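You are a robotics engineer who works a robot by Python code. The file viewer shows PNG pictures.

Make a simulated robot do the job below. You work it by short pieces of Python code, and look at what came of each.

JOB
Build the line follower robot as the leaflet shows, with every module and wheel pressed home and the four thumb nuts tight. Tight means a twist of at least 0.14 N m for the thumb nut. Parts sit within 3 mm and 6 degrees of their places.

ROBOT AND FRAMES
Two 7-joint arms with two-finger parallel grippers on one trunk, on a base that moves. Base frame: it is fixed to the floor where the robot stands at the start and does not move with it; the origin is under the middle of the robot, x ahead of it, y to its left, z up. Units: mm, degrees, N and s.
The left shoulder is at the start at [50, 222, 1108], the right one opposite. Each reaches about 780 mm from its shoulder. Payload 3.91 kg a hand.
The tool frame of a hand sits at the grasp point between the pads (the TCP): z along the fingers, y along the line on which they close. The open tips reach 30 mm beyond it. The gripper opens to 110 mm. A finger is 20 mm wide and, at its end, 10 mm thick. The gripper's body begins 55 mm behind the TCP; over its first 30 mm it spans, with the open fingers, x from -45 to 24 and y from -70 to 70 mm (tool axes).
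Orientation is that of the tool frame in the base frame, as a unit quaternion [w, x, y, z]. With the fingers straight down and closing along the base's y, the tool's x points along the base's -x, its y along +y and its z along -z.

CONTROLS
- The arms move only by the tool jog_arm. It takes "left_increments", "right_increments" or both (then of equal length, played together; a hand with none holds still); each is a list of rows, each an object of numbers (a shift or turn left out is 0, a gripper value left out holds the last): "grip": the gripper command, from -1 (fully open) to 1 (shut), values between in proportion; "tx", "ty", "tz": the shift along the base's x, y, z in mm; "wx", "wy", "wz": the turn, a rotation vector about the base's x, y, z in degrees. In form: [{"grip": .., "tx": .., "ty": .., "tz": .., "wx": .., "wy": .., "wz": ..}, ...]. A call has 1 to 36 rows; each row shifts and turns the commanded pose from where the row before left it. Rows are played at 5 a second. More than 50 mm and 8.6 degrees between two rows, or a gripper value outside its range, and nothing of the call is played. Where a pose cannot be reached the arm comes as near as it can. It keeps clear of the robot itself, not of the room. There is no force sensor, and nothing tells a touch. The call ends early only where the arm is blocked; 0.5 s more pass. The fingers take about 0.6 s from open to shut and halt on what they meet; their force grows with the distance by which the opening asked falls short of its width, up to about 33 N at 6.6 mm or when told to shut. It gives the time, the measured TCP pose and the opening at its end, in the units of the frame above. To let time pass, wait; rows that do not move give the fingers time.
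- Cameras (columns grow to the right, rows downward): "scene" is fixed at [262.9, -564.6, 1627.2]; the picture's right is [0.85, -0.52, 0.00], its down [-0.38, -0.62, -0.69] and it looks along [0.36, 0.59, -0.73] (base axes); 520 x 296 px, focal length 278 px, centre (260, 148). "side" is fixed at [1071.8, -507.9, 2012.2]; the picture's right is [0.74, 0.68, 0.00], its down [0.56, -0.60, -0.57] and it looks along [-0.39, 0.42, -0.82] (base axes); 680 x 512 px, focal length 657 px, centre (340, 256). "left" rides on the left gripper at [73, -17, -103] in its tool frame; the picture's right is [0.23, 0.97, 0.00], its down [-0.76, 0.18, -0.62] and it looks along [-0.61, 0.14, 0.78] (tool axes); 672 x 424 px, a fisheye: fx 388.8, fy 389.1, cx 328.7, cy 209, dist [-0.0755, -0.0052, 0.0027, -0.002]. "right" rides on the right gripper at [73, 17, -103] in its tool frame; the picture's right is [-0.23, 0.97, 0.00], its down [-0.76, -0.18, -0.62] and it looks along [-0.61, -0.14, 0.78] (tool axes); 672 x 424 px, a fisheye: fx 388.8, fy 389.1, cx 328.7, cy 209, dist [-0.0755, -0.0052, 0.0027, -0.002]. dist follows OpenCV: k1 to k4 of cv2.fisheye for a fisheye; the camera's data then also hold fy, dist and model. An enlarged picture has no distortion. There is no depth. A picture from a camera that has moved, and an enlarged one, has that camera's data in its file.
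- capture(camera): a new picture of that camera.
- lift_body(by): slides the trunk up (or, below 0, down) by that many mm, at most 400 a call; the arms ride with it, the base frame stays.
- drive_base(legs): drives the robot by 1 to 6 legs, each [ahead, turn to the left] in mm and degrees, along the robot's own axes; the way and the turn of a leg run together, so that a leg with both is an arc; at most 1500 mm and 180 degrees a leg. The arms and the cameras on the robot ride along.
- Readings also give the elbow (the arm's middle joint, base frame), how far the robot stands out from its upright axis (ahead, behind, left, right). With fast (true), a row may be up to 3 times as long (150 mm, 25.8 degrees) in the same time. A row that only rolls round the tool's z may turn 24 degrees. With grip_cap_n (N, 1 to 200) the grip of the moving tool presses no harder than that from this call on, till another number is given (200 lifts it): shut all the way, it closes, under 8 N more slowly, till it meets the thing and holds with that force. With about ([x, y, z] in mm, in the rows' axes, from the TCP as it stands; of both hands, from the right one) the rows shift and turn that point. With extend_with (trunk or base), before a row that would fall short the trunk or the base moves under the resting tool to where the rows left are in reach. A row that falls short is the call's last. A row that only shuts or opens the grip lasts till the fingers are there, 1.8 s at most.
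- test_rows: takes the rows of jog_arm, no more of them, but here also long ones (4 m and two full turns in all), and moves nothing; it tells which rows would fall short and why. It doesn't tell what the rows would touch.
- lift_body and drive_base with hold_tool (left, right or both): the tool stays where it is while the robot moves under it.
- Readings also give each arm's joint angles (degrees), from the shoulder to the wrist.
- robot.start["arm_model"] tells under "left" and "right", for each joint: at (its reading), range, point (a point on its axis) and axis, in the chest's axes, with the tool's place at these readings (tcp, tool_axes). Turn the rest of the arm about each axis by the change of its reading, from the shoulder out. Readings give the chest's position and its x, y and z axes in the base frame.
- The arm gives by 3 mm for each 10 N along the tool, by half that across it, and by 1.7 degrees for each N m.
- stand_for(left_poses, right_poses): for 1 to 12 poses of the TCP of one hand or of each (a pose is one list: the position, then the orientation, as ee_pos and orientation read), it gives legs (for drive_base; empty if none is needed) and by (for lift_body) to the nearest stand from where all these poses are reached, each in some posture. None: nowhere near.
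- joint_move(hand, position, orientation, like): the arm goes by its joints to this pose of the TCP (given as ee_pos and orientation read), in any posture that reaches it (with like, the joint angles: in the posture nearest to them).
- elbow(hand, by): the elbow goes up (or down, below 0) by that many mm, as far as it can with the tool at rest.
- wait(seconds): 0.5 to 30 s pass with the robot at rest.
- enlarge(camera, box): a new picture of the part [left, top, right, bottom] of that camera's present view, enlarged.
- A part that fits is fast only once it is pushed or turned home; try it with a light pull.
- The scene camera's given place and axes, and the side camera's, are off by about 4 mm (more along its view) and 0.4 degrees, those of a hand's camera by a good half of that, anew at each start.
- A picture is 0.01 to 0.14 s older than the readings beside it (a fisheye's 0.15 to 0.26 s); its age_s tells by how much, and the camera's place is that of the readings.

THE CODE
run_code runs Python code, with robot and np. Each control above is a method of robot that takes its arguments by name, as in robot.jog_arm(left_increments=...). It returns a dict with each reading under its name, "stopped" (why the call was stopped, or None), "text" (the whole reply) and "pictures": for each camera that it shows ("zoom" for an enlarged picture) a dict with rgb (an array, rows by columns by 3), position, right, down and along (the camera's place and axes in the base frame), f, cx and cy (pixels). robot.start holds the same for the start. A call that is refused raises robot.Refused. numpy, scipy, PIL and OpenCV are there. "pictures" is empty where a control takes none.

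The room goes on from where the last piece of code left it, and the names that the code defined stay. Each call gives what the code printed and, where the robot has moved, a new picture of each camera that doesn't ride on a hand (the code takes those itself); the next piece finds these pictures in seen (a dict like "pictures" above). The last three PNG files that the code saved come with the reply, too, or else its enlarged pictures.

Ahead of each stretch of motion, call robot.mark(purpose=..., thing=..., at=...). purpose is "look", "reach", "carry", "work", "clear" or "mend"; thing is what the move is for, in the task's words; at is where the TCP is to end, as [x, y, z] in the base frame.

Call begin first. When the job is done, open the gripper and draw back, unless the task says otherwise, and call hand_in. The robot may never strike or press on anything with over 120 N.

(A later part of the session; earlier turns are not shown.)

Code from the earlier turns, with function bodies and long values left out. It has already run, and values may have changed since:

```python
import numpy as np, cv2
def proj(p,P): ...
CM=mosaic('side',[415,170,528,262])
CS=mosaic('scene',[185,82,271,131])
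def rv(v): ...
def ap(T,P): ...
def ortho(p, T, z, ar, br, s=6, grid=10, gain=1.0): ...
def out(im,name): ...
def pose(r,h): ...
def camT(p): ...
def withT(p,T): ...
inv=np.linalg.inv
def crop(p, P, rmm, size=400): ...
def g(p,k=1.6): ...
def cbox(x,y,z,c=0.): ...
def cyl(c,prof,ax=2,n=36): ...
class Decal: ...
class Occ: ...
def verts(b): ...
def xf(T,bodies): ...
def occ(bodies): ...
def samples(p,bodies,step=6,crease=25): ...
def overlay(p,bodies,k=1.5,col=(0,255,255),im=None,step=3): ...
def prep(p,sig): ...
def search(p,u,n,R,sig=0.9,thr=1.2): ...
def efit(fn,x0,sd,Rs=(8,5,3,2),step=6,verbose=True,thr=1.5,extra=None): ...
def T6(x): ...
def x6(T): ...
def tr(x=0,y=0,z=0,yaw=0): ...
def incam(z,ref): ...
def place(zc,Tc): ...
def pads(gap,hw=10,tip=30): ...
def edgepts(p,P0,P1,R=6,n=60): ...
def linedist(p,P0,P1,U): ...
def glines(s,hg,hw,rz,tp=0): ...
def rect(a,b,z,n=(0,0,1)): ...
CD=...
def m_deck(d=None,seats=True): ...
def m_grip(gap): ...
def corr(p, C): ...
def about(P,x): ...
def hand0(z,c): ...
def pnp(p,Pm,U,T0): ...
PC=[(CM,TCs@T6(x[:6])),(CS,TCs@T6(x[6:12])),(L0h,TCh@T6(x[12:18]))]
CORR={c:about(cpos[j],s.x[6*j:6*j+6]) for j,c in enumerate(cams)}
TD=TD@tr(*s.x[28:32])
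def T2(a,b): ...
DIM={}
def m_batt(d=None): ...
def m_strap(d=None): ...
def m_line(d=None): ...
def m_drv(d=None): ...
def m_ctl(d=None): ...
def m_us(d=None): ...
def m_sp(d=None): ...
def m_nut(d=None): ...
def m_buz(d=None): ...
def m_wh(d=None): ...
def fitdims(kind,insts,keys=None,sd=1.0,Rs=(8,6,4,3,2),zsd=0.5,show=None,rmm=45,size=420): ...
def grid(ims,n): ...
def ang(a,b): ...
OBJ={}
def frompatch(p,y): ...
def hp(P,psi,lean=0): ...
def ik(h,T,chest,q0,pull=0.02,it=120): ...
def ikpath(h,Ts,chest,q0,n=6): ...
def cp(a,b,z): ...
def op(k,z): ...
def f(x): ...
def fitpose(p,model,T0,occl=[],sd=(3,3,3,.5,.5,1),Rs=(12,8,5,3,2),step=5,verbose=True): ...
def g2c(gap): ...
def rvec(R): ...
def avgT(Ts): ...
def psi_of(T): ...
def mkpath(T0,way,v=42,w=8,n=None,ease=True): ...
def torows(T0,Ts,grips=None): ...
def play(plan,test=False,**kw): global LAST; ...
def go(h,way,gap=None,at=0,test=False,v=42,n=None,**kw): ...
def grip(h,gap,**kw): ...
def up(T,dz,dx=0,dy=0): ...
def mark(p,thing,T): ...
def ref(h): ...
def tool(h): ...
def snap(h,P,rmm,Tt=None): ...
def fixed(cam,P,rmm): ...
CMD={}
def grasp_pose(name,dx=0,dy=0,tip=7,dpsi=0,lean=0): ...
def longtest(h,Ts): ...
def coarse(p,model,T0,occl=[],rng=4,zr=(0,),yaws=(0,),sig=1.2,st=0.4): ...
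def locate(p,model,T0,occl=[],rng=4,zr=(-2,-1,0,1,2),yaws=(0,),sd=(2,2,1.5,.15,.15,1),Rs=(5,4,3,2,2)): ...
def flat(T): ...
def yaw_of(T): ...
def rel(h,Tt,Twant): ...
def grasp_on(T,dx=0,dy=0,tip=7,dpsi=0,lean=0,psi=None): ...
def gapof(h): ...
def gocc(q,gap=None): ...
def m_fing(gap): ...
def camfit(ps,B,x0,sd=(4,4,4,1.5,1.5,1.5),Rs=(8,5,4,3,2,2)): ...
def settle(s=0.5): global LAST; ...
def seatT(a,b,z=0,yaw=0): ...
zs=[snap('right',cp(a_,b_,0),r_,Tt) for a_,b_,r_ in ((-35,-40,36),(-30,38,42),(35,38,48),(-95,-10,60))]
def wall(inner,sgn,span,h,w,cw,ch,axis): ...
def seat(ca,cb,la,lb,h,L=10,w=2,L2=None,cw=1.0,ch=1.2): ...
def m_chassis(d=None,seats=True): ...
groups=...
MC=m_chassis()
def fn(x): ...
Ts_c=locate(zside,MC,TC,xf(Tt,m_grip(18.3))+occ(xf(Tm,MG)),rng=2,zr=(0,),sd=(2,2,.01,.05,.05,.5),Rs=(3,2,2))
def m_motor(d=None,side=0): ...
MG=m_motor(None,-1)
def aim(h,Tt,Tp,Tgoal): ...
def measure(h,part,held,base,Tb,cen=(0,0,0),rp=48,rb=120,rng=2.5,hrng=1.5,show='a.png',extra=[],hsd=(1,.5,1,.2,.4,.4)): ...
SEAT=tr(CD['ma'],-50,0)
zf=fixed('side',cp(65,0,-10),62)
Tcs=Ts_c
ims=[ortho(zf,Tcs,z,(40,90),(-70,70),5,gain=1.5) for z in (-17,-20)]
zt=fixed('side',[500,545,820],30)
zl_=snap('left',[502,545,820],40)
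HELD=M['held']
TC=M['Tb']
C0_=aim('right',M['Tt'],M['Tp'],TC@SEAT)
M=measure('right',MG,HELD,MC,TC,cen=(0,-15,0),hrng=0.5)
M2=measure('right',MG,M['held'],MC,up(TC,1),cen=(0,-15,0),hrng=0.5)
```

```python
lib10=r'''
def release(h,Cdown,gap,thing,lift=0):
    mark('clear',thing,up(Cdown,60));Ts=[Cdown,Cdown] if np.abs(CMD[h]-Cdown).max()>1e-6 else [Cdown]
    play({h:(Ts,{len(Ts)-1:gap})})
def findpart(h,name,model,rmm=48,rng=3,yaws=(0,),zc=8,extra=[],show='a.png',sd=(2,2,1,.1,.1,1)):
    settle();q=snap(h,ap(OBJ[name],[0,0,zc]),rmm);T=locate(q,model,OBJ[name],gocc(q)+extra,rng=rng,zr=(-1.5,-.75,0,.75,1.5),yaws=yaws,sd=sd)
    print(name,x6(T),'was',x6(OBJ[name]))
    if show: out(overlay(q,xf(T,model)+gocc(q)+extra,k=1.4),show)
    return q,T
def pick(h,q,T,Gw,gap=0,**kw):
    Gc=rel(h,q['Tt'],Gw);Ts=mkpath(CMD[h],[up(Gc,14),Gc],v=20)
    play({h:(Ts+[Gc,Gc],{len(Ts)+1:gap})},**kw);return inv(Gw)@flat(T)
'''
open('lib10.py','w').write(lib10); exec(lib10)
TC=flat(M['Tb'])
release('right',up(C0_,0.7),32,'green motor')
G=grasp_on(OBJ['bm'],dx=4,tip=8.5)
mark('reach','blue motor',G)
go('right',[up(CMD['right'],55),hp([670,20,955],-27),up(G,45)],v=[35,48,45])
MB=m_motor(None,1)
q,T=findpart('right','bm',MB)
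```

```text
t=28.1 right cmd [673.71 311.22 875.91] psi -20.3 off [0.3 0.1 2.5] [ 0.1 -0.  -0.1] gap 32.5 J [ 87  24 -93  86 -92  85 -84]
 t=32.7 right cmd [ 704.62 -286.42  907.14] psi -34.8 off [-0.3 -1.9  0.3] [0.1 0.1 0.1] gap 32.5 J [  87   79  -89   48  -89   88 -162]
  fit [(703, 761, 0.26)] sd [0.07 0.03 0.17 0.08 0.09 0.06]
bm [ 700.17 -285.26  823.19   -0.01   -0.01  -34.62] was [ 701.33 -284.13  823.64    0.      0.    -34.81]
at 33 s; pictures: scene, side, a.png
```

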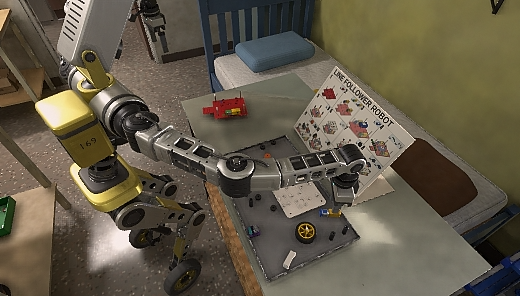

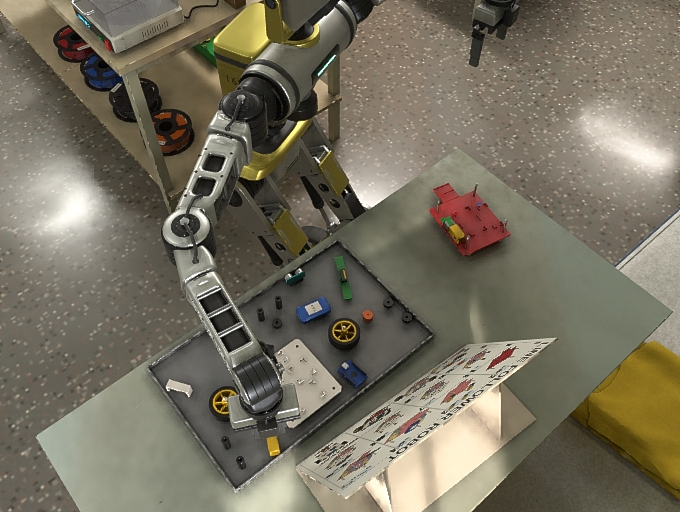

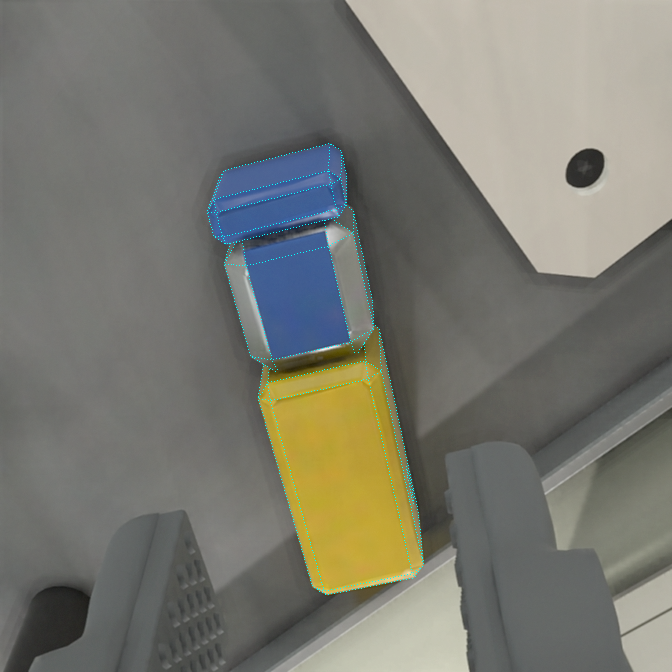

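```python
z1=snap('right',ap(TD,[58,-50,0]),22);z2=fixed('side',cp(-10,0,10),100);z3=snap('right',ap(TD,[10,-10,0]),70)
BASE=MC+xf(SEAT,MG)
Tside=locate(z2,BASE,tr(675.72,364.68,839.93,-20.17),rng=2,zr=(0,),sd=(2,2,.01,.02,.02,.5),Rs=(3,2,2));print(x6(Tside))
out(np.hstack([g(z1),g(z3,1)]),'a.png');out(overlay(z2,xf(Tside,BASE)),'b.png')
```

```text
fit [(1814, 1903, 0.58)] sd [0.05 0.04 0.01 0.02 0.02 0.04]
[676.35 364.11 839.93  -0.    -0.   -20.01]
at 33 s; pictures: a.png, b.png
```

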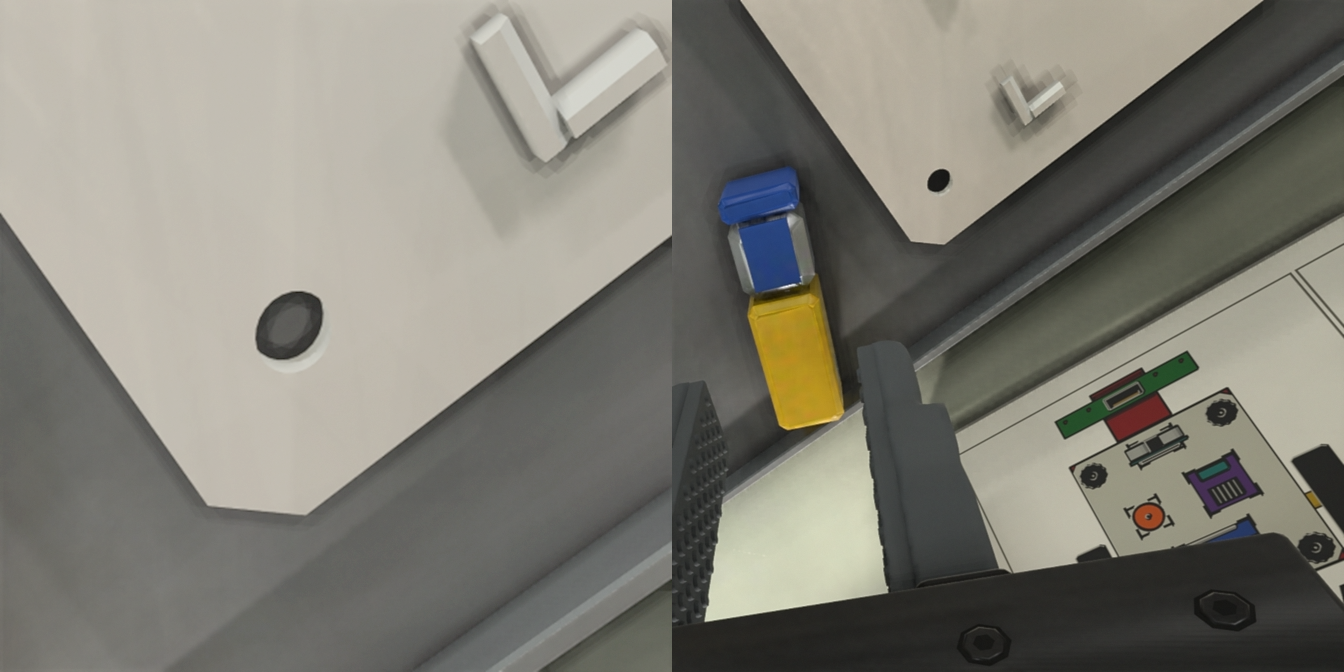

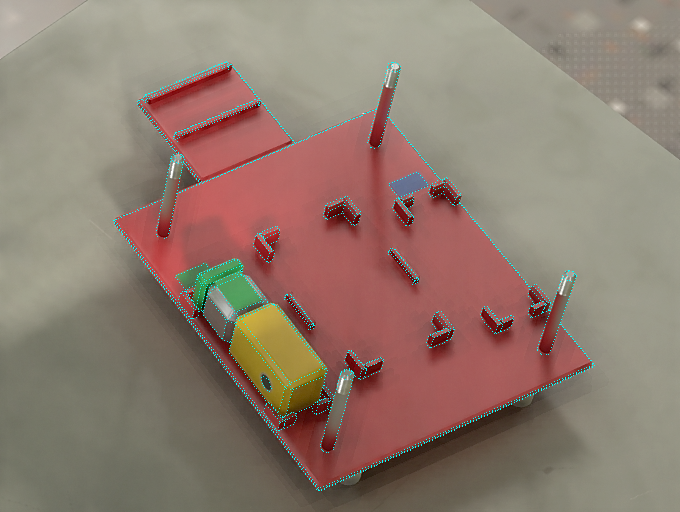

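```python
lib10+=r'''
def carry(h,W,hover=15,clear=66,lift=50,mid=None,thing='',back=(-8,-25),bend=None):
    mark('carry',thing,W);A=up(CMD[h],lift);Bv=up(W,clear,*back);w=rvec(W[:3,:3]@A[:3,:3].T)
    if bend is not None: w=bend
    Md=np.eye(4);Md[:3,:3]=rv(w/2)@A[:3,:3];Md[:3,3]=(A[:3,3]+Bv[:3,3])/2 if mid is None else [mid[0],mid[1],0];Md[2,3]=max(A[2,3],Bv[2,3])+12
    Bv[:3,:3]=rv(-w*0.03)@Bv[:3,:3]
    go(h,[A,Md,Bv,up(W,hover)],v=[35,46,46,26]);settle()
def press(h,M,seat,thing,depth=6,pull=3.5,z0=0.6,first=4):
    C0=aim(h,M['Tt'],M['Tp'],M['Tb']@seat@tr(0,0,z0));mark('work',thing,C0);hz=CMD[h][2,3]-C0[2,3]
    zs=[z for z in (max(hz-3,first+3),first+3,first,1.5) if z<hz-0.5]+[-1,-depth*0.6,-depth]
    zs=sorted(set(zs),reverse=True)
    play({h:([up(C0,z) for z in zs],None)});settle();return C0
'''
open('lib10.py','w').write(lib10); exec(lib10)
HELD=pick('right',q,T,grasp_on(T,dx=4,tip=8))
TC=flat(M2['Tb']);TC[2,3]=839.5;TC[:2,3]=[675.9,364.3]
SEAT_G=SEAT;SEAT=tr(CD['ma'],50,0)
carry('right',TC@SEAT@inv(HELD),hover=14,mid=(670,50),thing='blue motor')
M=measure('right',MB,HELD,BASE,TC,cen=(0,15,0))
```

```text
t=34.8 right cmd [ 704.08 -286.38  860.59] psi -34.7 off [-0.5 -1.4  1.3] [0.  0.  0.1] gap 17.8 J [  80   78  -90   47  -84   81 -162]
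 t=40.2 right cmd [704.54 407.08 891.5 ] psi -20.0 off [-0.4 -0.5 -0.5] [0.4 0.1 0.1] gap 17.8 J [ 89   3 -93  57 -90  87 -92]
  fit [(517, 574, 0.33)] sd [0.09 0.06 0.16 0.15 0.15 0.08]
  fit [(1165, 1289, 0.51), (690, 828, 0.35)] sd [0.03 0.03 0.08 0.08 0.06 0.03]
base [675.3  363.52 838.67  -0.07   0.28 -20.04] part in tool [ 4.34 -0.27 38.36 -0.02 -0.03 -0.15] 
part in base [ 7.17 49.53 14.17  0.41 -0.07  0.02]
at 41 s; pictures: scene, side, a.png
```

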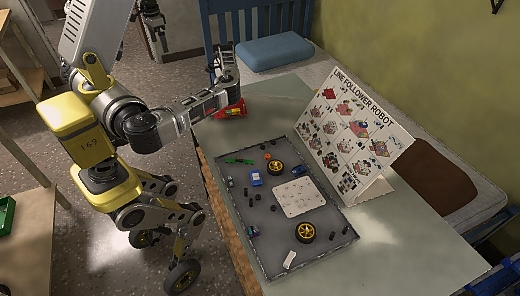

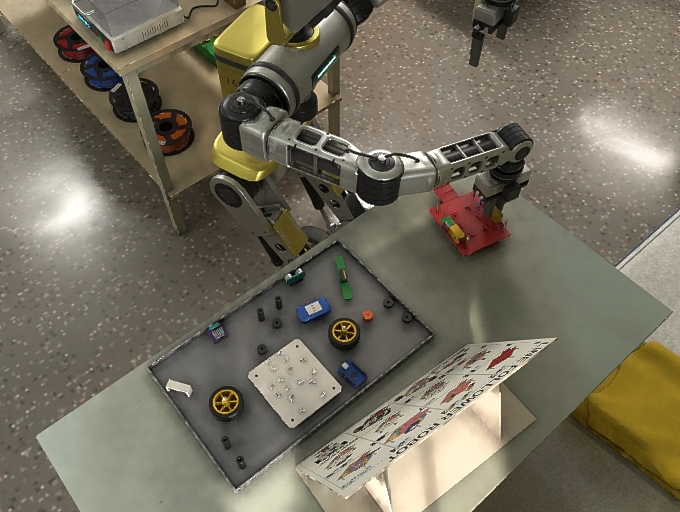

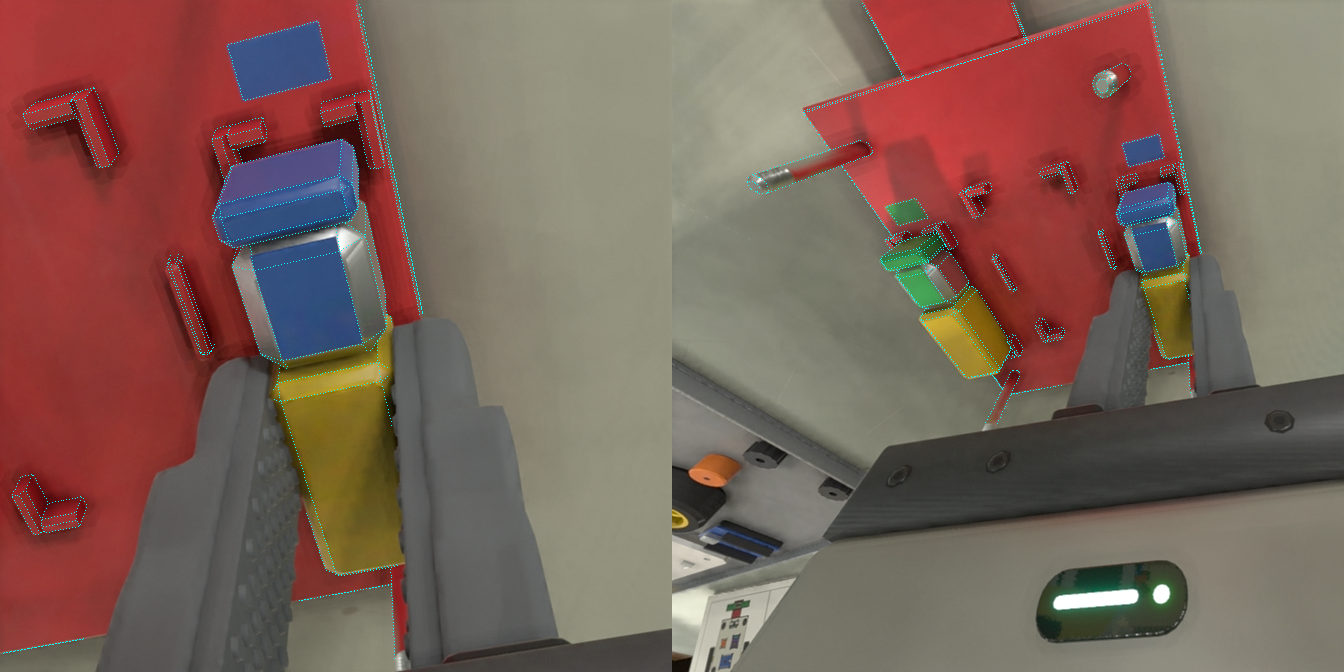

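```python
BASE=MC+xf(SEAT_G@tr(0,0,0.6),MG)
C0_=press('right',M,SEAT,'blue motor',depth=6.5,first=6.5)
M1=measure('right',MB,M['held'],BASE,M['Tb'],cen=(0,15,0),hrng=0.5)
```

```text
t=42.3 right cmd [705.64 407.14 871.43] psi -20.1 off [-0.9  0.6  6.8] [ 0.2 -0.   0. ] gap 17.8 J [ 87   3 -93  56 -90  85 -93]
  fit [(519, 577, 0.35)] sd [0.1  0.06 0.17 0.15 0.16 0.08]
  fit [(1209, 1320, 0.46), (692, 815, 0.38)] sd [0.03 0.03 0.07 0.07 0.05 0.03]
base [676.06 364.61 838.88  -0.39   0.36 -20.02] part in tool [ 4.26 -0.28 38.44 -0.05 -0.1  -0.16] 
part in base [ 8.19 50.09  1.15  0.49 -0.34 -0.06]
at 43 s; pictures: scene, side, a.png
```

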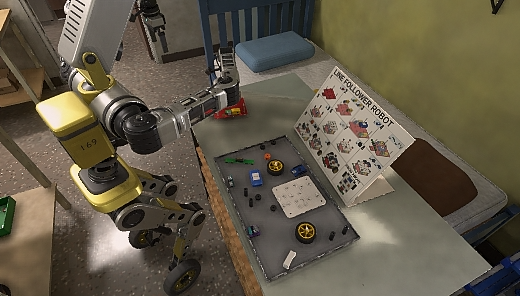

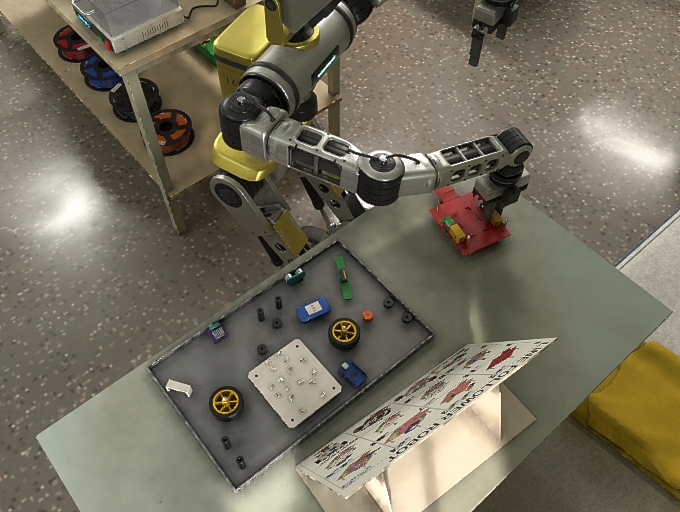

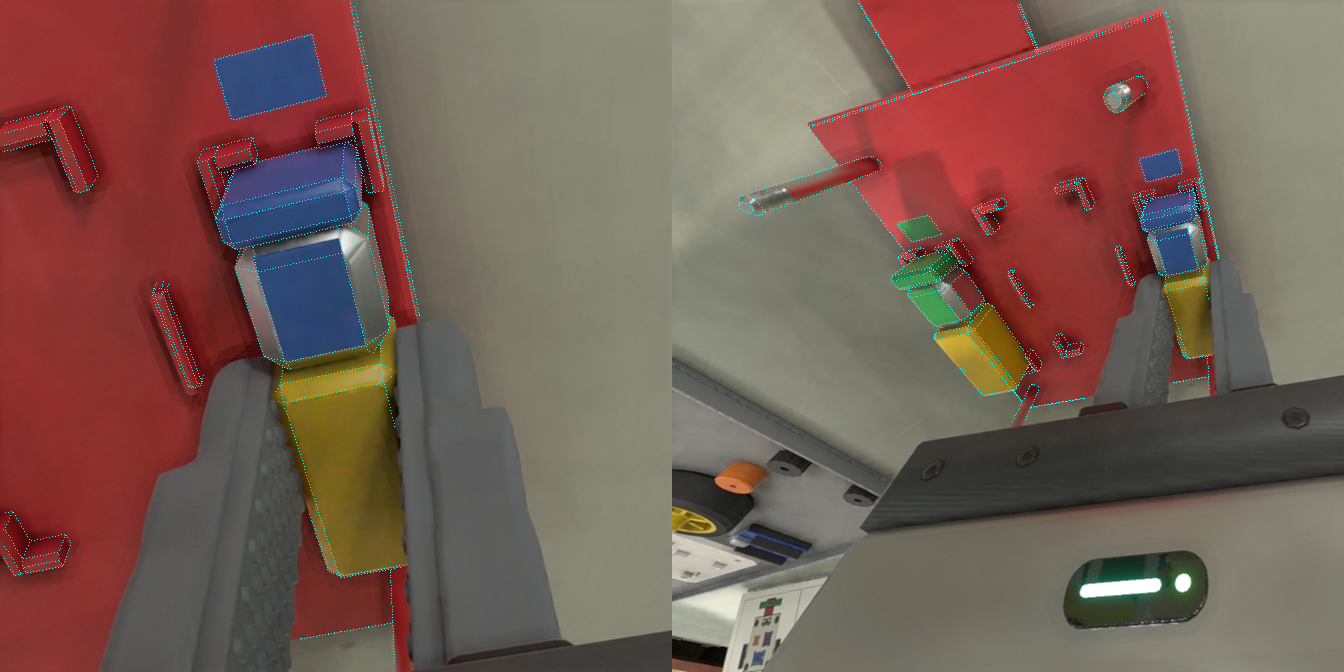

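```python
lib10+=r'''
def pull(h,C0,by=3.5):
    play({h:([up(C0,-1.5),up(C0,by*0.5),up(C0,by)],None)});settle()
'''
open('lib10.py','w').write(lib10); exec(lib10)
pull('right',C0_,3.5)
M2=measure('right',MB,M1['held'],BASE,up(M1['Tb'],1.5),cen=(0,15,0),hrng=0.5,show=None)
out(np.hstack([g(M1['q']),g(M2['q'])])[::2,::2],'a.png')
```

```text
t=43.7 right cmd [705.64 407.14 881.43] psi -20.1 off [-1.3 -0.1 -0.1] [ 0.3 -0.1 -0.2] gap 17.8 J [ 88   3 -93  56 -90  86 -92]
  fit [(516, 576, 0.34)] sd [0.1  0.06 0.17 0.15 0.17 0.08]
  fit [(1208, 1325, 0.55), (659, 814, 0.38)] sd [0.03 0.03 0.07 0.08 0.06 0.03]
base [676.12 363.71 841.41  -0.01   0.28 -20.08] part in tool [ 4.27 -0.26 38.38 -0.07 -0.13 -0.17] 
part in base [ 8.09 50.18  1.69  0.43 -0.37 -0.03]
at 44 s; pictures: scene, side, a.png
```

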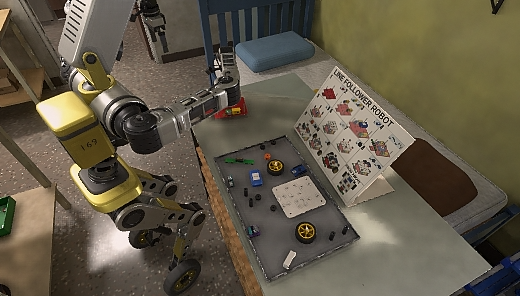

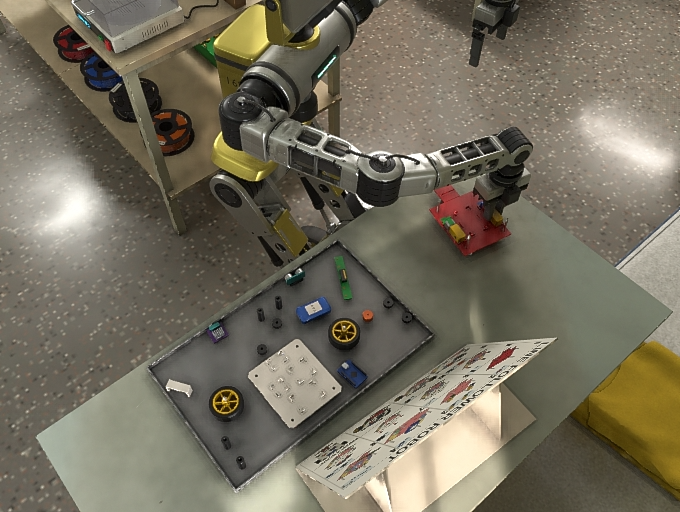

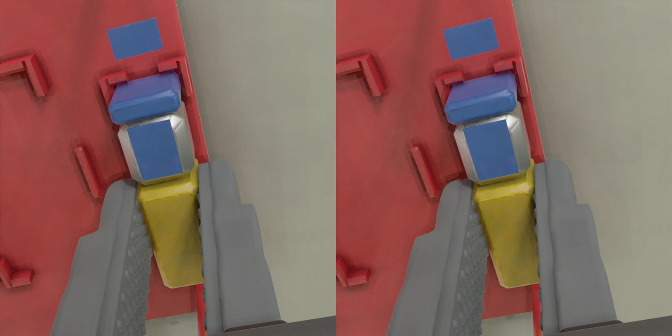

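```python
lib10+=r'''
def shift(p1,p2,P,rmm=9):
    """shift (mm, in the picture's right and down) of the patch round the world point P (as placed in p1), both seen in the camera's frame"""
    b=withT(p2,camT(p1));A=crop(p1,P,rmm,160);Pn=P
    u1=proj(p1,P);u2=proj(b,P);s=A['f']/b['f'];Mx=np.array([[s,0,80-u2[0]*s],[0,s,80-u2[1]*s]]);Bq=cv2.warpAffine(b['rgb'],Mx,(160,160),flags=cv2.INTER_CUBIC)
    def gm(im):
        im=cv2.GaussianBlur(np.sqrt(im.astype(np.float32)),(0,0),1.5);return np.sqrt((cv2.Sobel(im,cv2.CV_32F,1,0)**2+cv2.Sobel(im,cv2.CV_32F,0,1)**2).sum(2))
    a,c=gm(A['rgb']),gm(Bq);R=cv2.matchTemplate(c,a[30:130,30:130],cv2.TM_CCOEFF_NORMED);j,i=np.unravel_index(R.argmax(),R.shape)
    def sub(v,k): return k+(0.5*(v[k-1]-v[k+1])/(v[k-1]-2*v[k]+v[k+1]) if 0<k<len(v)-1 else 0)
    return np.round([(sub(R[j],i)-30)*rmm/80,(sub(R[:,i],j)-30)*rmm/80,R.max()],2)
'''
open('lib10.py','w').write(lib10); exec(lib10)
for P in ([-34,50,0],[0,24,2],[-34,20,4]): print(shift(M1['q'],M2['q'],ap(M1['Tb'],P)))
for P in ([-34,-50,0],[-72,-60,0],[-58,50,47]): print(shift(M1['qw'],M2['qw'],ap(M1['Tb'],P),14))
print(shift(M1['q'],M2['q'],ap(M1['Tp'],[-28,0,19])))
```

```text
[0.04 0.02 1.  ]
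[ 0.01 -0.13  0.98]
[ 0.03 -0.05  0.97]
[ 0.59 -0.34  0.99]
[ 0.86 -0.14  0.99]
[-0.34  0.18  0.98]
[0.01 0.   1.  ]
at 44 s; pictures: none, as the robot has not moved
```

```python
SEAT_B=SEAT;BASE=MC+xf(SEAT_G@tr(0,0,0.6),MG)+xf(SEAT_B@tr(0,0,0.6),MB)
release('right',up(C0_,0.3),32,'blue motor')
OBJ['batt']=OBJ['batt']@tr(yaw=180)
G=grasp_on(OBJ['batt'],tip=6)
mark('reach','battery',G)
go('right',[up(CMD['right'],55),hp([640,190,945],-65),up(G,42)],v=[35,48,45],gap=54,at=6)
MBT=m_batt()
q,T=findpart('right','batt',MBT,rmm=52)
```

```text
t=44.9 right cmd [705.64 407.14 878.23] psi -20.1 off [ 0.1 -0.7  2.2] [ 0.   0.  -0.1] gap 31.9 J [ 88   3 -93  56 -90  86 -93]
 t=48.5 right cmd [572.58 -37.69 901.22] psi -110.1 off [-1.2 -0.2  2.1] [ 0.3 -0.2  0. ] gap 53.6 J [ 88  96 -92 125 -92  87 -27]
  fit [(707, 739, 0.47)] sd [0.06 0.04 0.14 0.09 0.09 0.07]
batt [ 570.88  -38.29  822.39    0.08   -0.   -109.97] was [ 572.58  -37.69  823.22   -0.     -0.   -110.06]
at 49 s; pictures: scene, side, a.png
```

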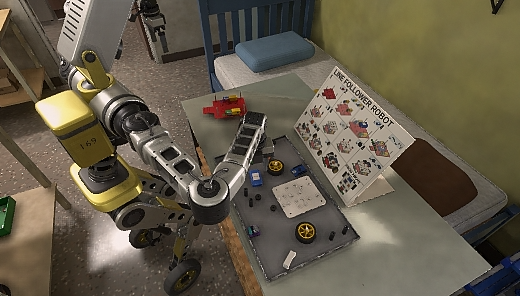

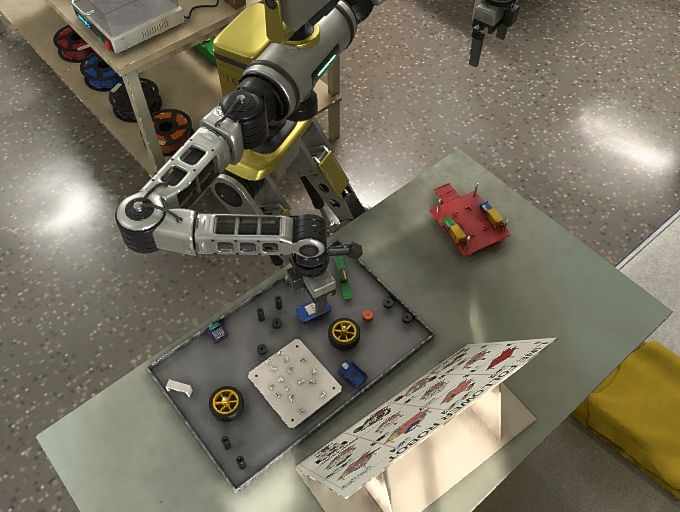

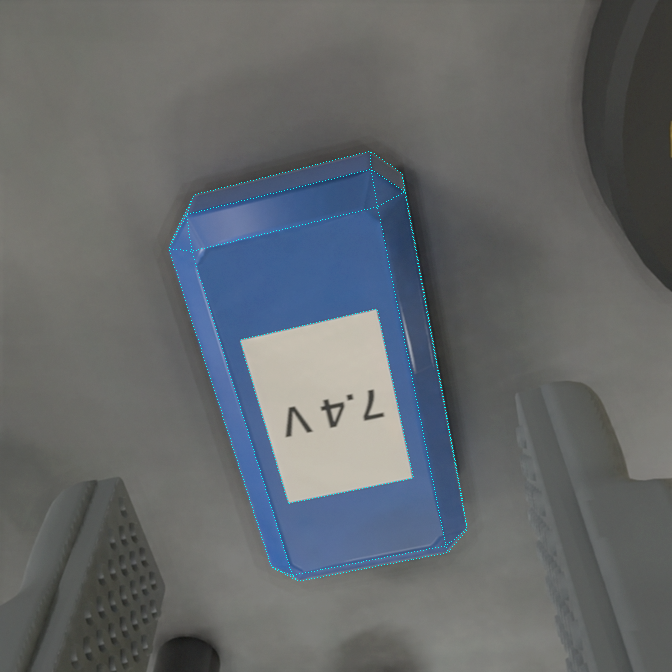

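```python
HELD=pick('right',q,T,grasp_on(T,tip=6))
TC=tr(676,364,839.3,-20.05);SEAT=tr(CD['ba'],0,0)
carry('right',TC@SEAT@inv(HELD),hover=15,mid=(630,160),thing='battery',clear=62,lift=55)
M=measure('right',MBT,HELD,BASE,TC,cen=(0,0,0),rp=52)
```

```text
t=51.1 right cmd [571.21 -38.96 856.23] psi -110.0 off [0.1 0.9 2.3] [ 0.2 -0.1  0.1] gap 36.3 J [ 83  95 -96 124 -97  79 -26]
 t=55.0 right cmd [676.29 363.89 890.3 ] psi -20.0 off [-1.9  0.6 -0.6] [-0.  -0.2 -0.1] gap 36.3 J [ 89  14 -94  76 -90  86 -84]
  fit [(574, 603, 0.38)] sd [0.08 0.06 0.13 0.16 0.12 0.09]
  fit [(1182, 1285, 0.48), (1305, 1406, 0.43)] sd [0.03 0.02 0.05 0.07 0.04 0.03]
base [676.34 364.01 838.35   0.13   0.33 -20.21] part in tool [ 0.07 -0.29 34.95 -0.05 -0.08  0.05] 
part in base [-1.4  -0.98 16.37  0.03 -0.47 -0.05]
at 55 s; pictures: scene, side, a.png
```

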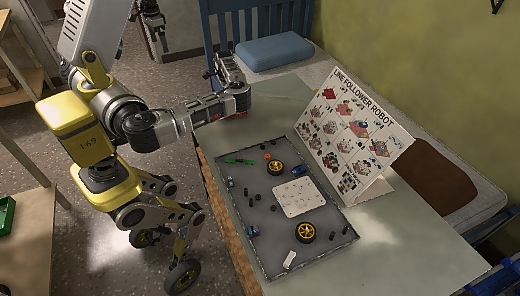

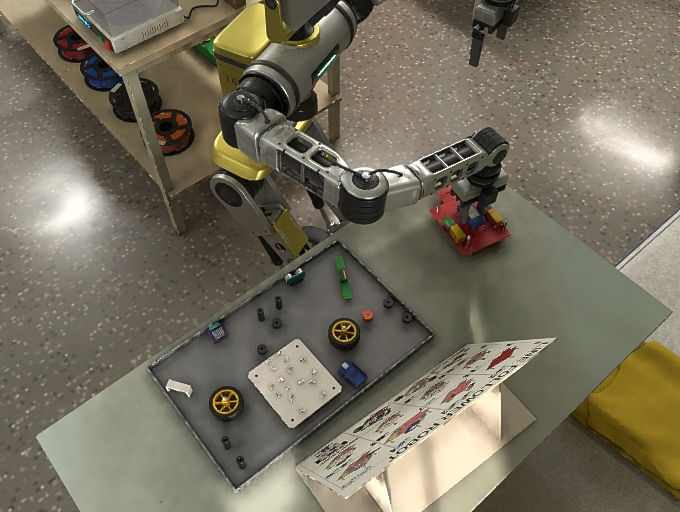

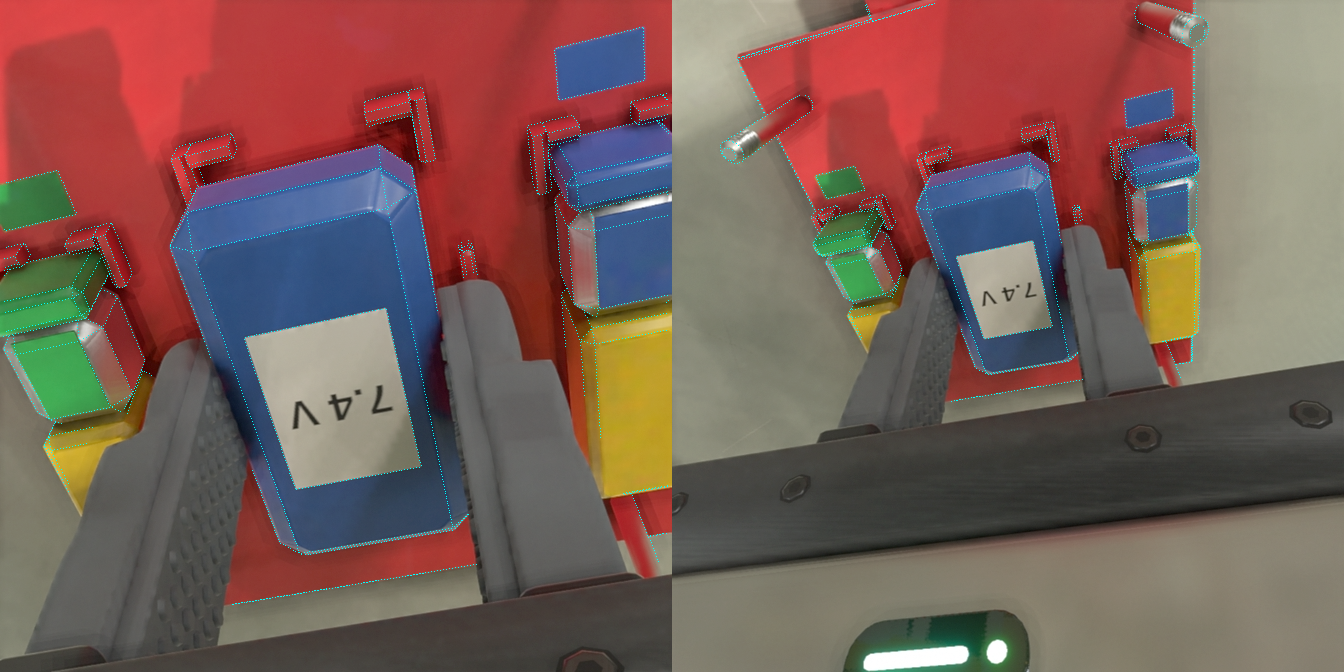

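```python
C0_=press('right',M,SEAT,'battery',depth=6.5,first=6.5)
M1=measure('right',MBT,M['held'],BASE,M['Tb'],rp=52,hrng=0.5,show=None)
e=x6(inv(M1['Tb']@SEAT)@M1['Tp'])
if abs(e[:2]).max()<0.8 and e[2]<1.8:
    pull('right',C0_,4)
    M2=measure('right',MBT,M1['held'],BASE,up(M1['Tb'],1.5),rp=52,hrng=0.5)
    for P in ([-34,50,0],[-34,-50,0],[-36,20,5],[-36,-20,5]): print(shift(M1['qw'],M2['qw'],ap(M1['Tb'],P),12))
```

```text
t=57.1 right cmd [678.14 364.27 868.03] psi -20.0 off [-1.6 -1.   6. ] [ 0.1 -0.2 -0.2] gap 36.3 J [ 87  14 -94  75 -92  84 -85]
  fit [(571, 601, 0.36)] sd [0.09 0.06 0.13 0.16 0.13 0.09]
  fit [(1194, 1297, 0.47), (1100, 1183, 0.46)] sd [0.03 0.02 0.06 0.07 0.07 0.03]
base [675.54 363.97 838.36   0.07   0.14 -20.09] part in tool [ 0.07 -0.29 34.95 -0.08 -0.08  0.06] 
part in base [ 0.36  0.26  0.88  0.04 -0.36 -0.1 ]
 t=58.4 right cmd [678.14 364.27 878.53] psi -20.0 off [-0.2 -0.1  1.8] [-0.  -0.1 -0.2] gap 36.3 J [ 88  14 -94  75 -91  85 -84]
  fit [(567, 601, 0.36)] sd [0.09 0.06 0.13 0.16 0.13 0.09]
  fit [(1200, 1305, 0.46), (1195, 1293, 0.42)] sd [0.03 0.02 0.05 0.07 0.05 0.03]
base [676.72 364.07 839.2    0.11   0.24 -20.24] part in tool [ 0.1  -0.28 34.91 -0.1  -0.07  0.04] 
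part in base [ 0.48  0.47  6.31  0.04 -0.45 -0.03]
[-1.32 -1.38  0.96]
[ 1.43 -2.12  0.97]
[-0.18 -0.15  0.74]
[ 0.77 -1.83  0.85]
at 59 s; pictures: scene, side, a.png
```

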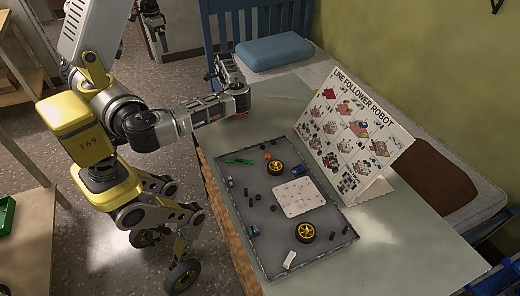

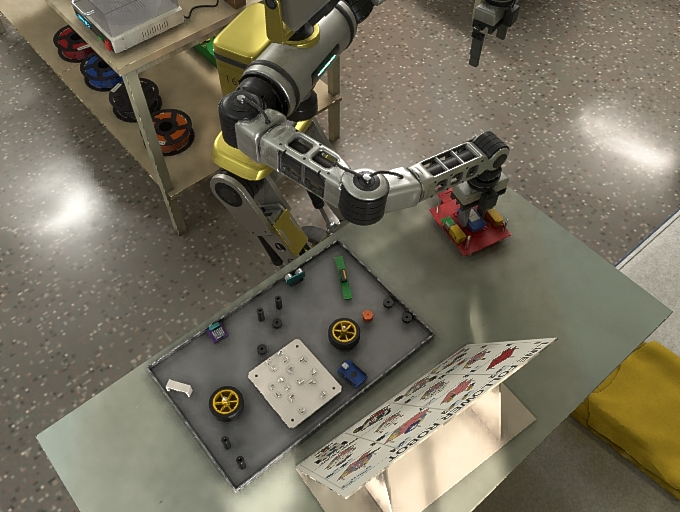

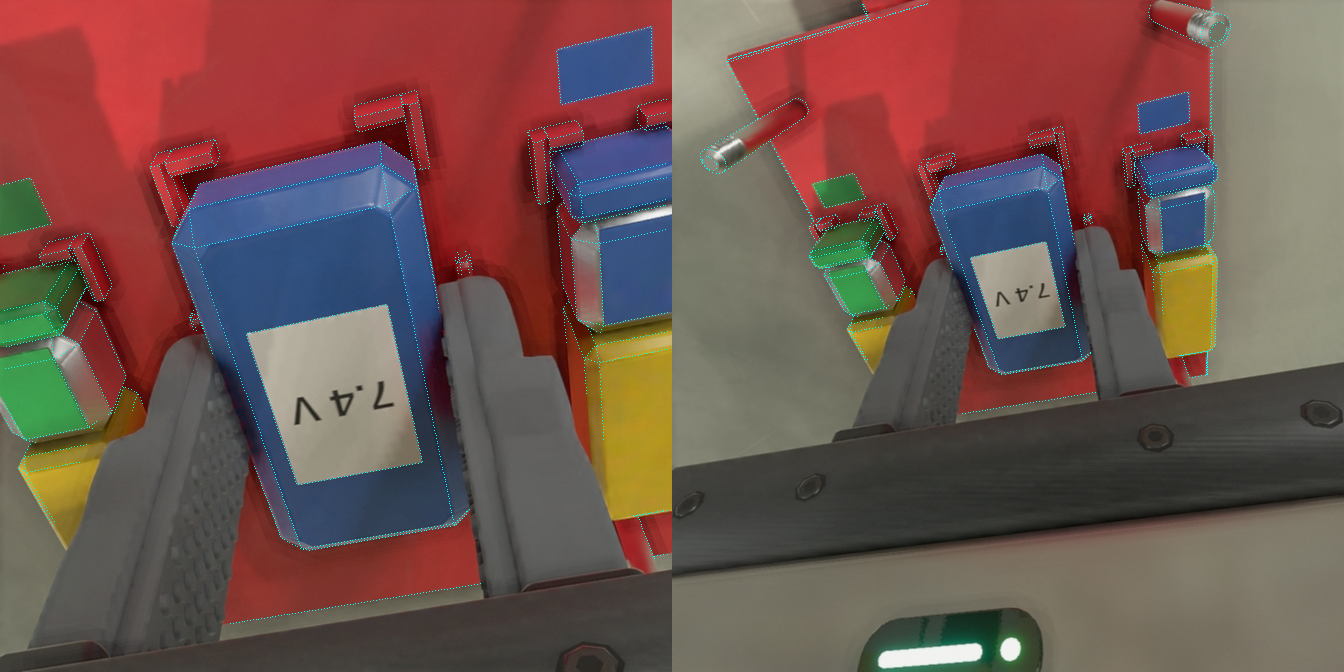

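```python
C0_=aim('right',M2['Tt'],M2['Tp'],M2['Tb']@SEAT@tr(0,0,0.85));mark('work','battery',C0_)
play({'right':([up(C0_,z) for z in (9,11,7,3,0,-3,-6,-9,-10.5)],None)});settle()
M1=measure('right',MBT,M2['held'],BASE,M2['Tb'],rp=52,hrng=1,show=None)
pull('right',C0_,3.5)
M2=measure('right',MBT,M1['held'],BASE,up(M1['Tb'],1.5),rp=52,hrng=0.5)
for P in ([-34,50,0],[-34,-50,0],[-36,20,5],[-36,-20,5]): print(shift(M1['qw'],M2['qw'],ap(M1['Tb'],P),12))
```

```text
t=61.0 right cmd [677.79 363.91 862.57] psi -20.0 off [-0.1 -1.1 12.7] [ 0.   0.1 -0.1] gap 36.3 J [ 87  14 -94  74 -91  84 -85]
  fit [(570, 601, 0.37)] sd [0.09 0.06 0.13 0.16 0.13 0.09]
  fit [(1184, 1294, 0.49), (1081, 1173, 0.44)] sd [0.03 0.02 0.06 0.07 0.07 0.03]
base [676.78 363.57 839.42   0.11   0.15 -20.04] part in tool [ 0.09 -0.27 34.93 -0.12 -0.06  0.06] 
part in base [ 0.32  0.04  0.72  0.12 -0.03 -0.07]
 t=62.4 right cmd [677.79 363.91 876.57] psi -20.0 off [1.  0.2 1. ] [ 0.   0.2 -0.1] gap 36.3 J [ 87  14 -94  75 -91  85 -85]
  fit [(573, 601, 0.39)] sd [0.09 0.06 0.13 0.16 0.13 0.09]
  fit [(1185, 1288, 0.48), (1119, 1203, 0.39)] sd [0.03 0.02 0.05 0.07 0.07 0.03]
base [676.91 363.77 838.43   0.06   0.08 -20.11] part in tool [ 0.14 -0.24 34.84 -0.16 -0.02  0.04] 
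part in base [ 0.27 -0.1   4.13  0.1   0.07 -0.04]
[-0.51 -0.87  0.98]
[ 1.27 -1.32  0.98]
[ 0.03 -0.18  0.76]
[ 0.71 -1.2   0.92]
at 63 s; pictures: scene, side, a.png
```

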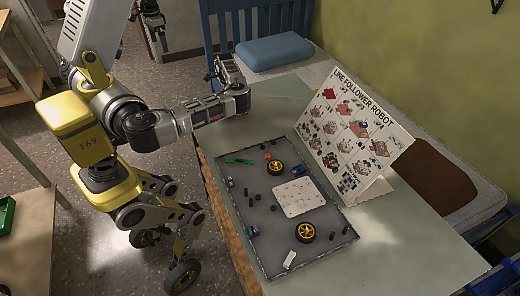

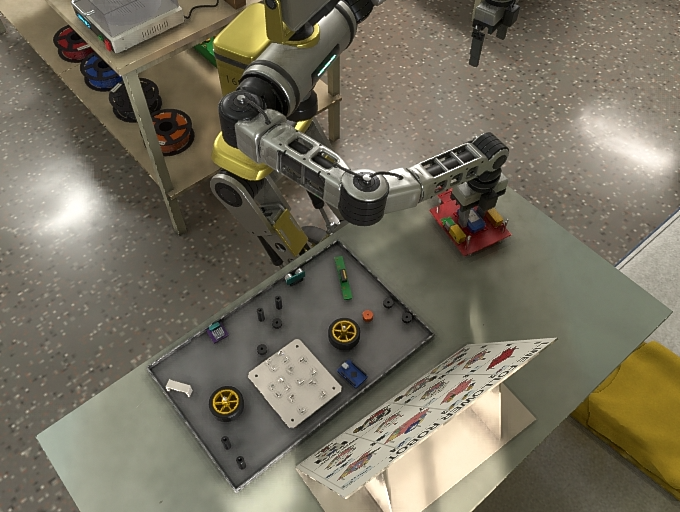

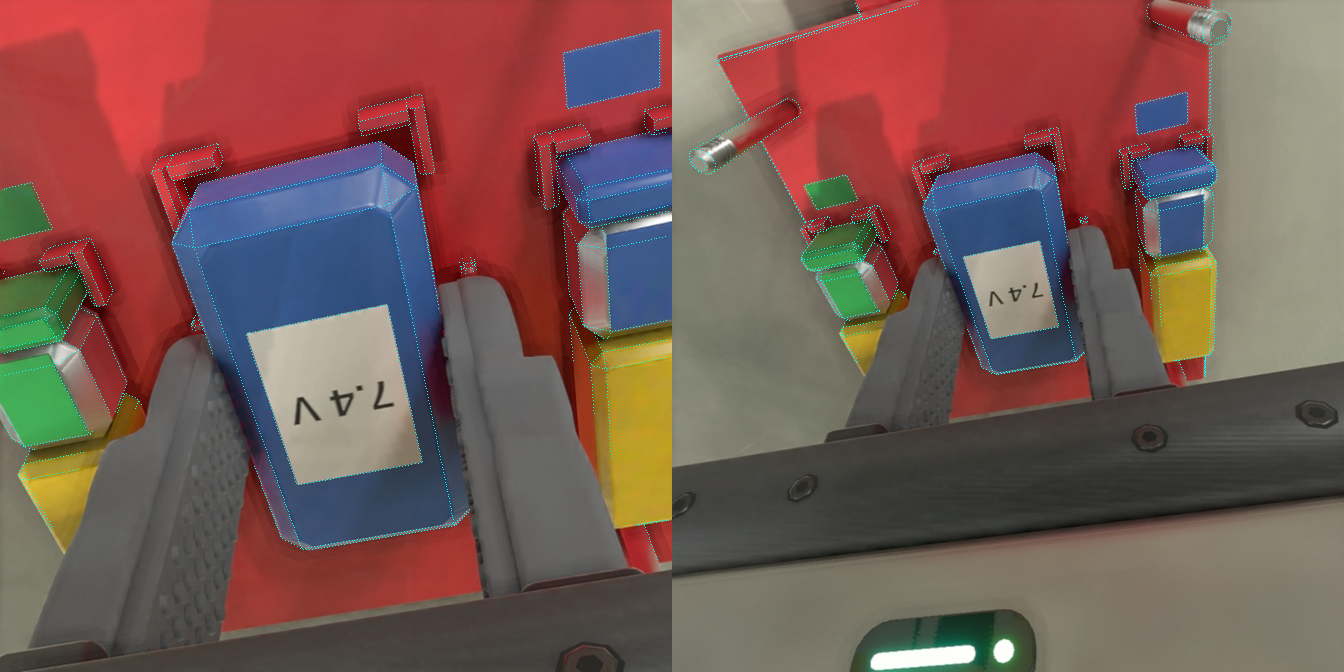

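```python
ks=['rh','sw','sb','sl']
def ribs(d):
    d={**CD,**d};return [cbox((d.get('sa',0)-d['sl'],d.get('sa',0)+d['sl']),(s*d['sb']-d['sw'],s*d['sb']+d['sw']),(0.3,d['rh']),0.6) for s in(1,-1)]
Tc0=groups[0][1]@T6([0.26,0.15,-0.66,-0.2,0.06,-0.01])
views=[(zs[0],Tc0),(zs[1],Tc0),(z2,Tside),(CM,PC[0][1]@T6([.36,-.34,.37,.07,.08,.04]))]
ims=[]
for rh in (3.6,5.6):
    ims+=[overlay(crop(p,ap(T,[0,b_,2]),14,330),xf(T,ribs({'rh':rh,'sa':0.3}))) for (p,T),b_ in zip(views,(-24,24,24,-24))]
out(grid(ims,4),'a.png')
```

```text
at 63 s; pictures: a.png
```

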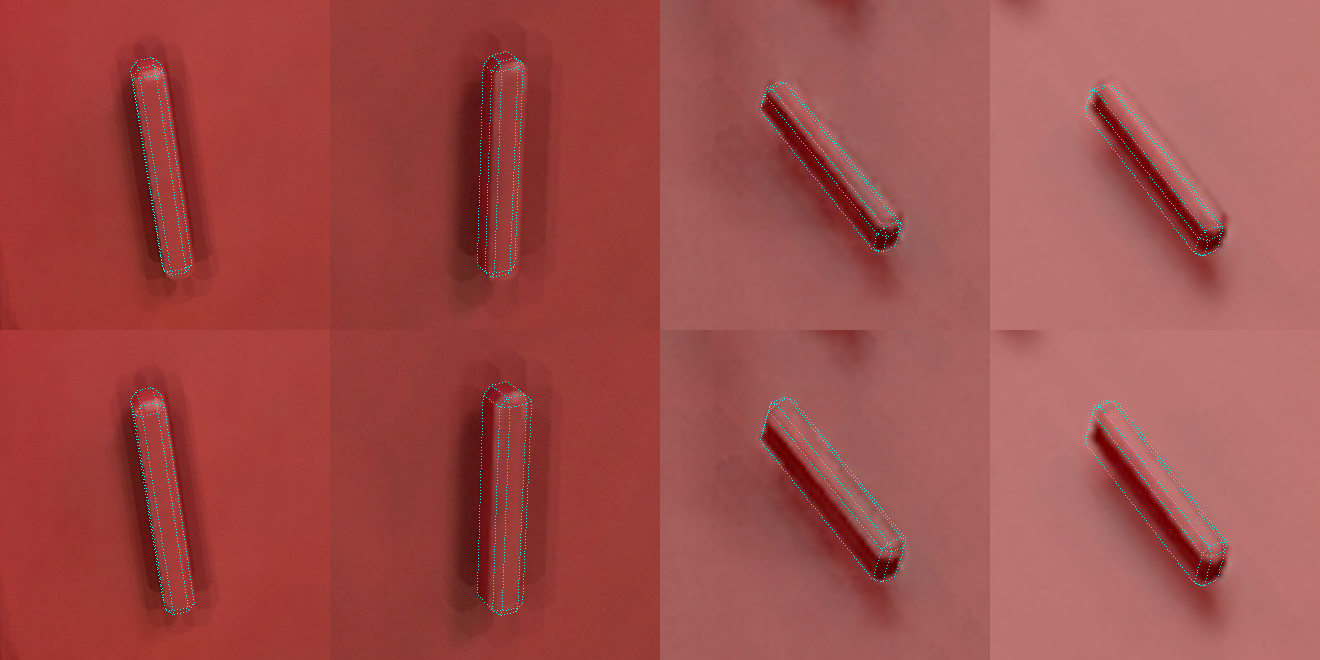

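```python
CD.update(rh=3.6,rh2=3.6);MC=m_chassis()
SEAT_BT=tr(CD['ba'],0,0.7);BASE=MC+xf(SEAT_G@tr(0,0,0.6),MG)+xf(SEAT_B@tr(0,0,0.6),MB)+xf(SEAT_BT,MBT)
mark('carry','battery',C0_)
play({'right':([up(C0_,0.5),up(C0_,-1.5),up(C0_,-0.5)],None)})
release('right',CMD['right'],49,'battery')
DIM['line'].update(z0=5.85,z1=7.45)
ML=m_line()
G=grasp_on(OBJ['line'],tip=10.5,dpsi=-90)
mark('reach','line sensor',G)
go('right',[up(CMD['right'],55),hp([625,215,940],-28),up(G,40)],v=[35,48,42],gap=28,at=4)
q,T=findpart('right','line',ML,rmm=65)
```

```text
t=63.7 right cmd [677.79 363.91 872.57] psi -20.0 off [-1.  -0.3  2.3] [ 0.   0.1 -0.1] gap 36.3 J [ 87  14 -94  75 -91  84 -85]
 t=64.3 right cmd [677.79 363.91 872.57] psi -20.0 off [-0.9 -0.2  2.4] [ 0.   0.1 -0.1] gap 49.4 J [ 87  14 -94  75 -91  84 -85]
 t=67.5 right cmd [562.27  64.99 904.5 ] psi -36.6 off [-2.5  2.3  0.1] [-0.1  0.1 -0.1] gap 28.2 J [ 88  79 -91 132 -92  88 -76]
  fit [(549, 587, 0.31)] sd [0.04 0.09 0.24 0.09 0.1  0.05]
line [561.13  65.06 824.45  -0.01  -0.01  53.4 ] was [562.27  64.99 824.     0.     0.    53.38]
at 68 s; pictures: scene, side, a.png
```

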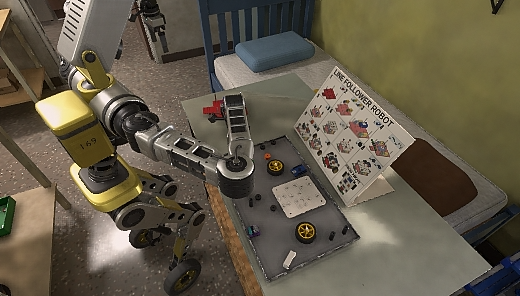

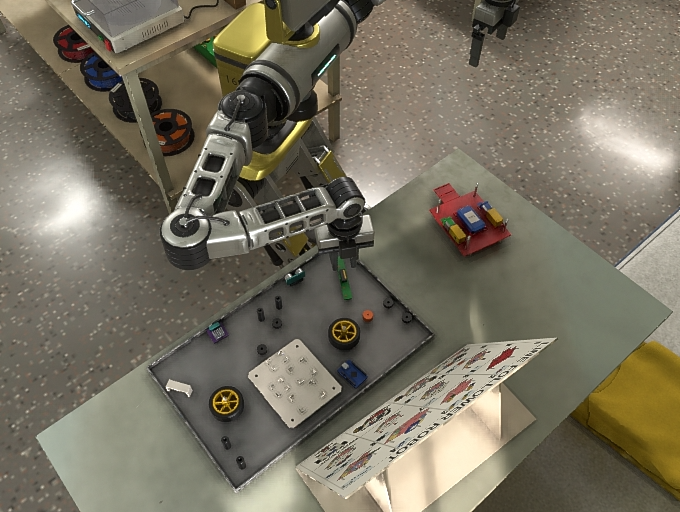

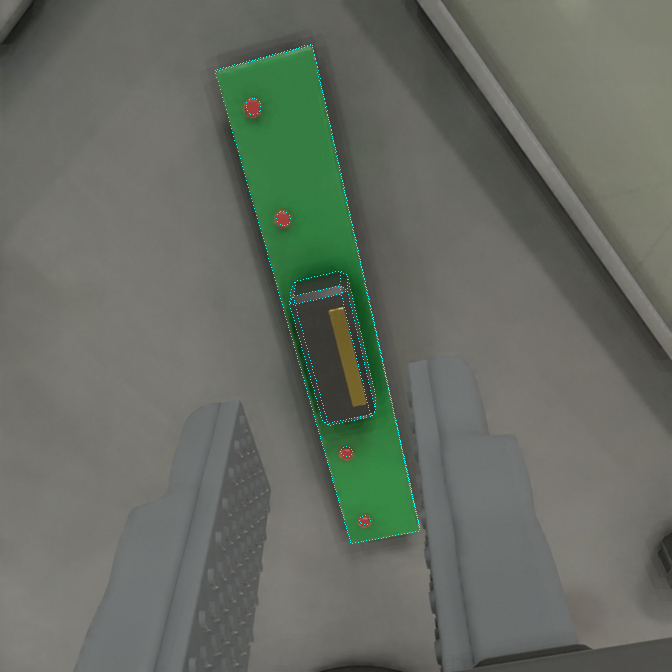

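```python
HELD=pick('right',q,T,grasp_on(T,tip=10.8,dpsi=-90))
TC=tr(676.6,363.8,839,-20.1);SEAT=tr((CD['r1']+CD['r2'])/2,0,-5.85)
carry('right',TC@SEAT@inv(HELD),hover=14,mid=(555,225),thing='line sensor',clear=55,lift=45,back=(-15,-20))
M=measure('right',ML,HELD,BASE,TC,cen=(-55,0,0),rp=65,rb=110)
```

```text
t=69.5 right cmd [562.92  62.73 864.83] psi -36.5 off [-0.7  0.1  1.9] [ 0.  0. -0.] gap 10.7 J [ 82  79 -94 131 -99  82 -77]
 t=72.7 right cmd [575.61 400.76 887.95] psi -110.1 off [-1.8  0.6 -0. ] [ 0.2 -0.3  0.1] gap 10.7 J [ 91  10 -96  92 -90  84  26]
  fit [(304, 316, 0.56)] sd [0.08 0.1  0.29 0.19 0.32 0.09]
  fit [(2026, 2157, 0.57), (689, 779, 0.38)] sd [0.04 0.03 0.07 0.05 0.05 0.02]
base [676.03 363.83 838.91   0.05   0.01 -20.16] part in tool [  1.28  -0.39  42.59   0.08  -0.   -90.28] 
part in base [-109.02    1.08    6.87    0.18   -0.12    0.41]
at 73 s; pictures: scene, side, a.png
```

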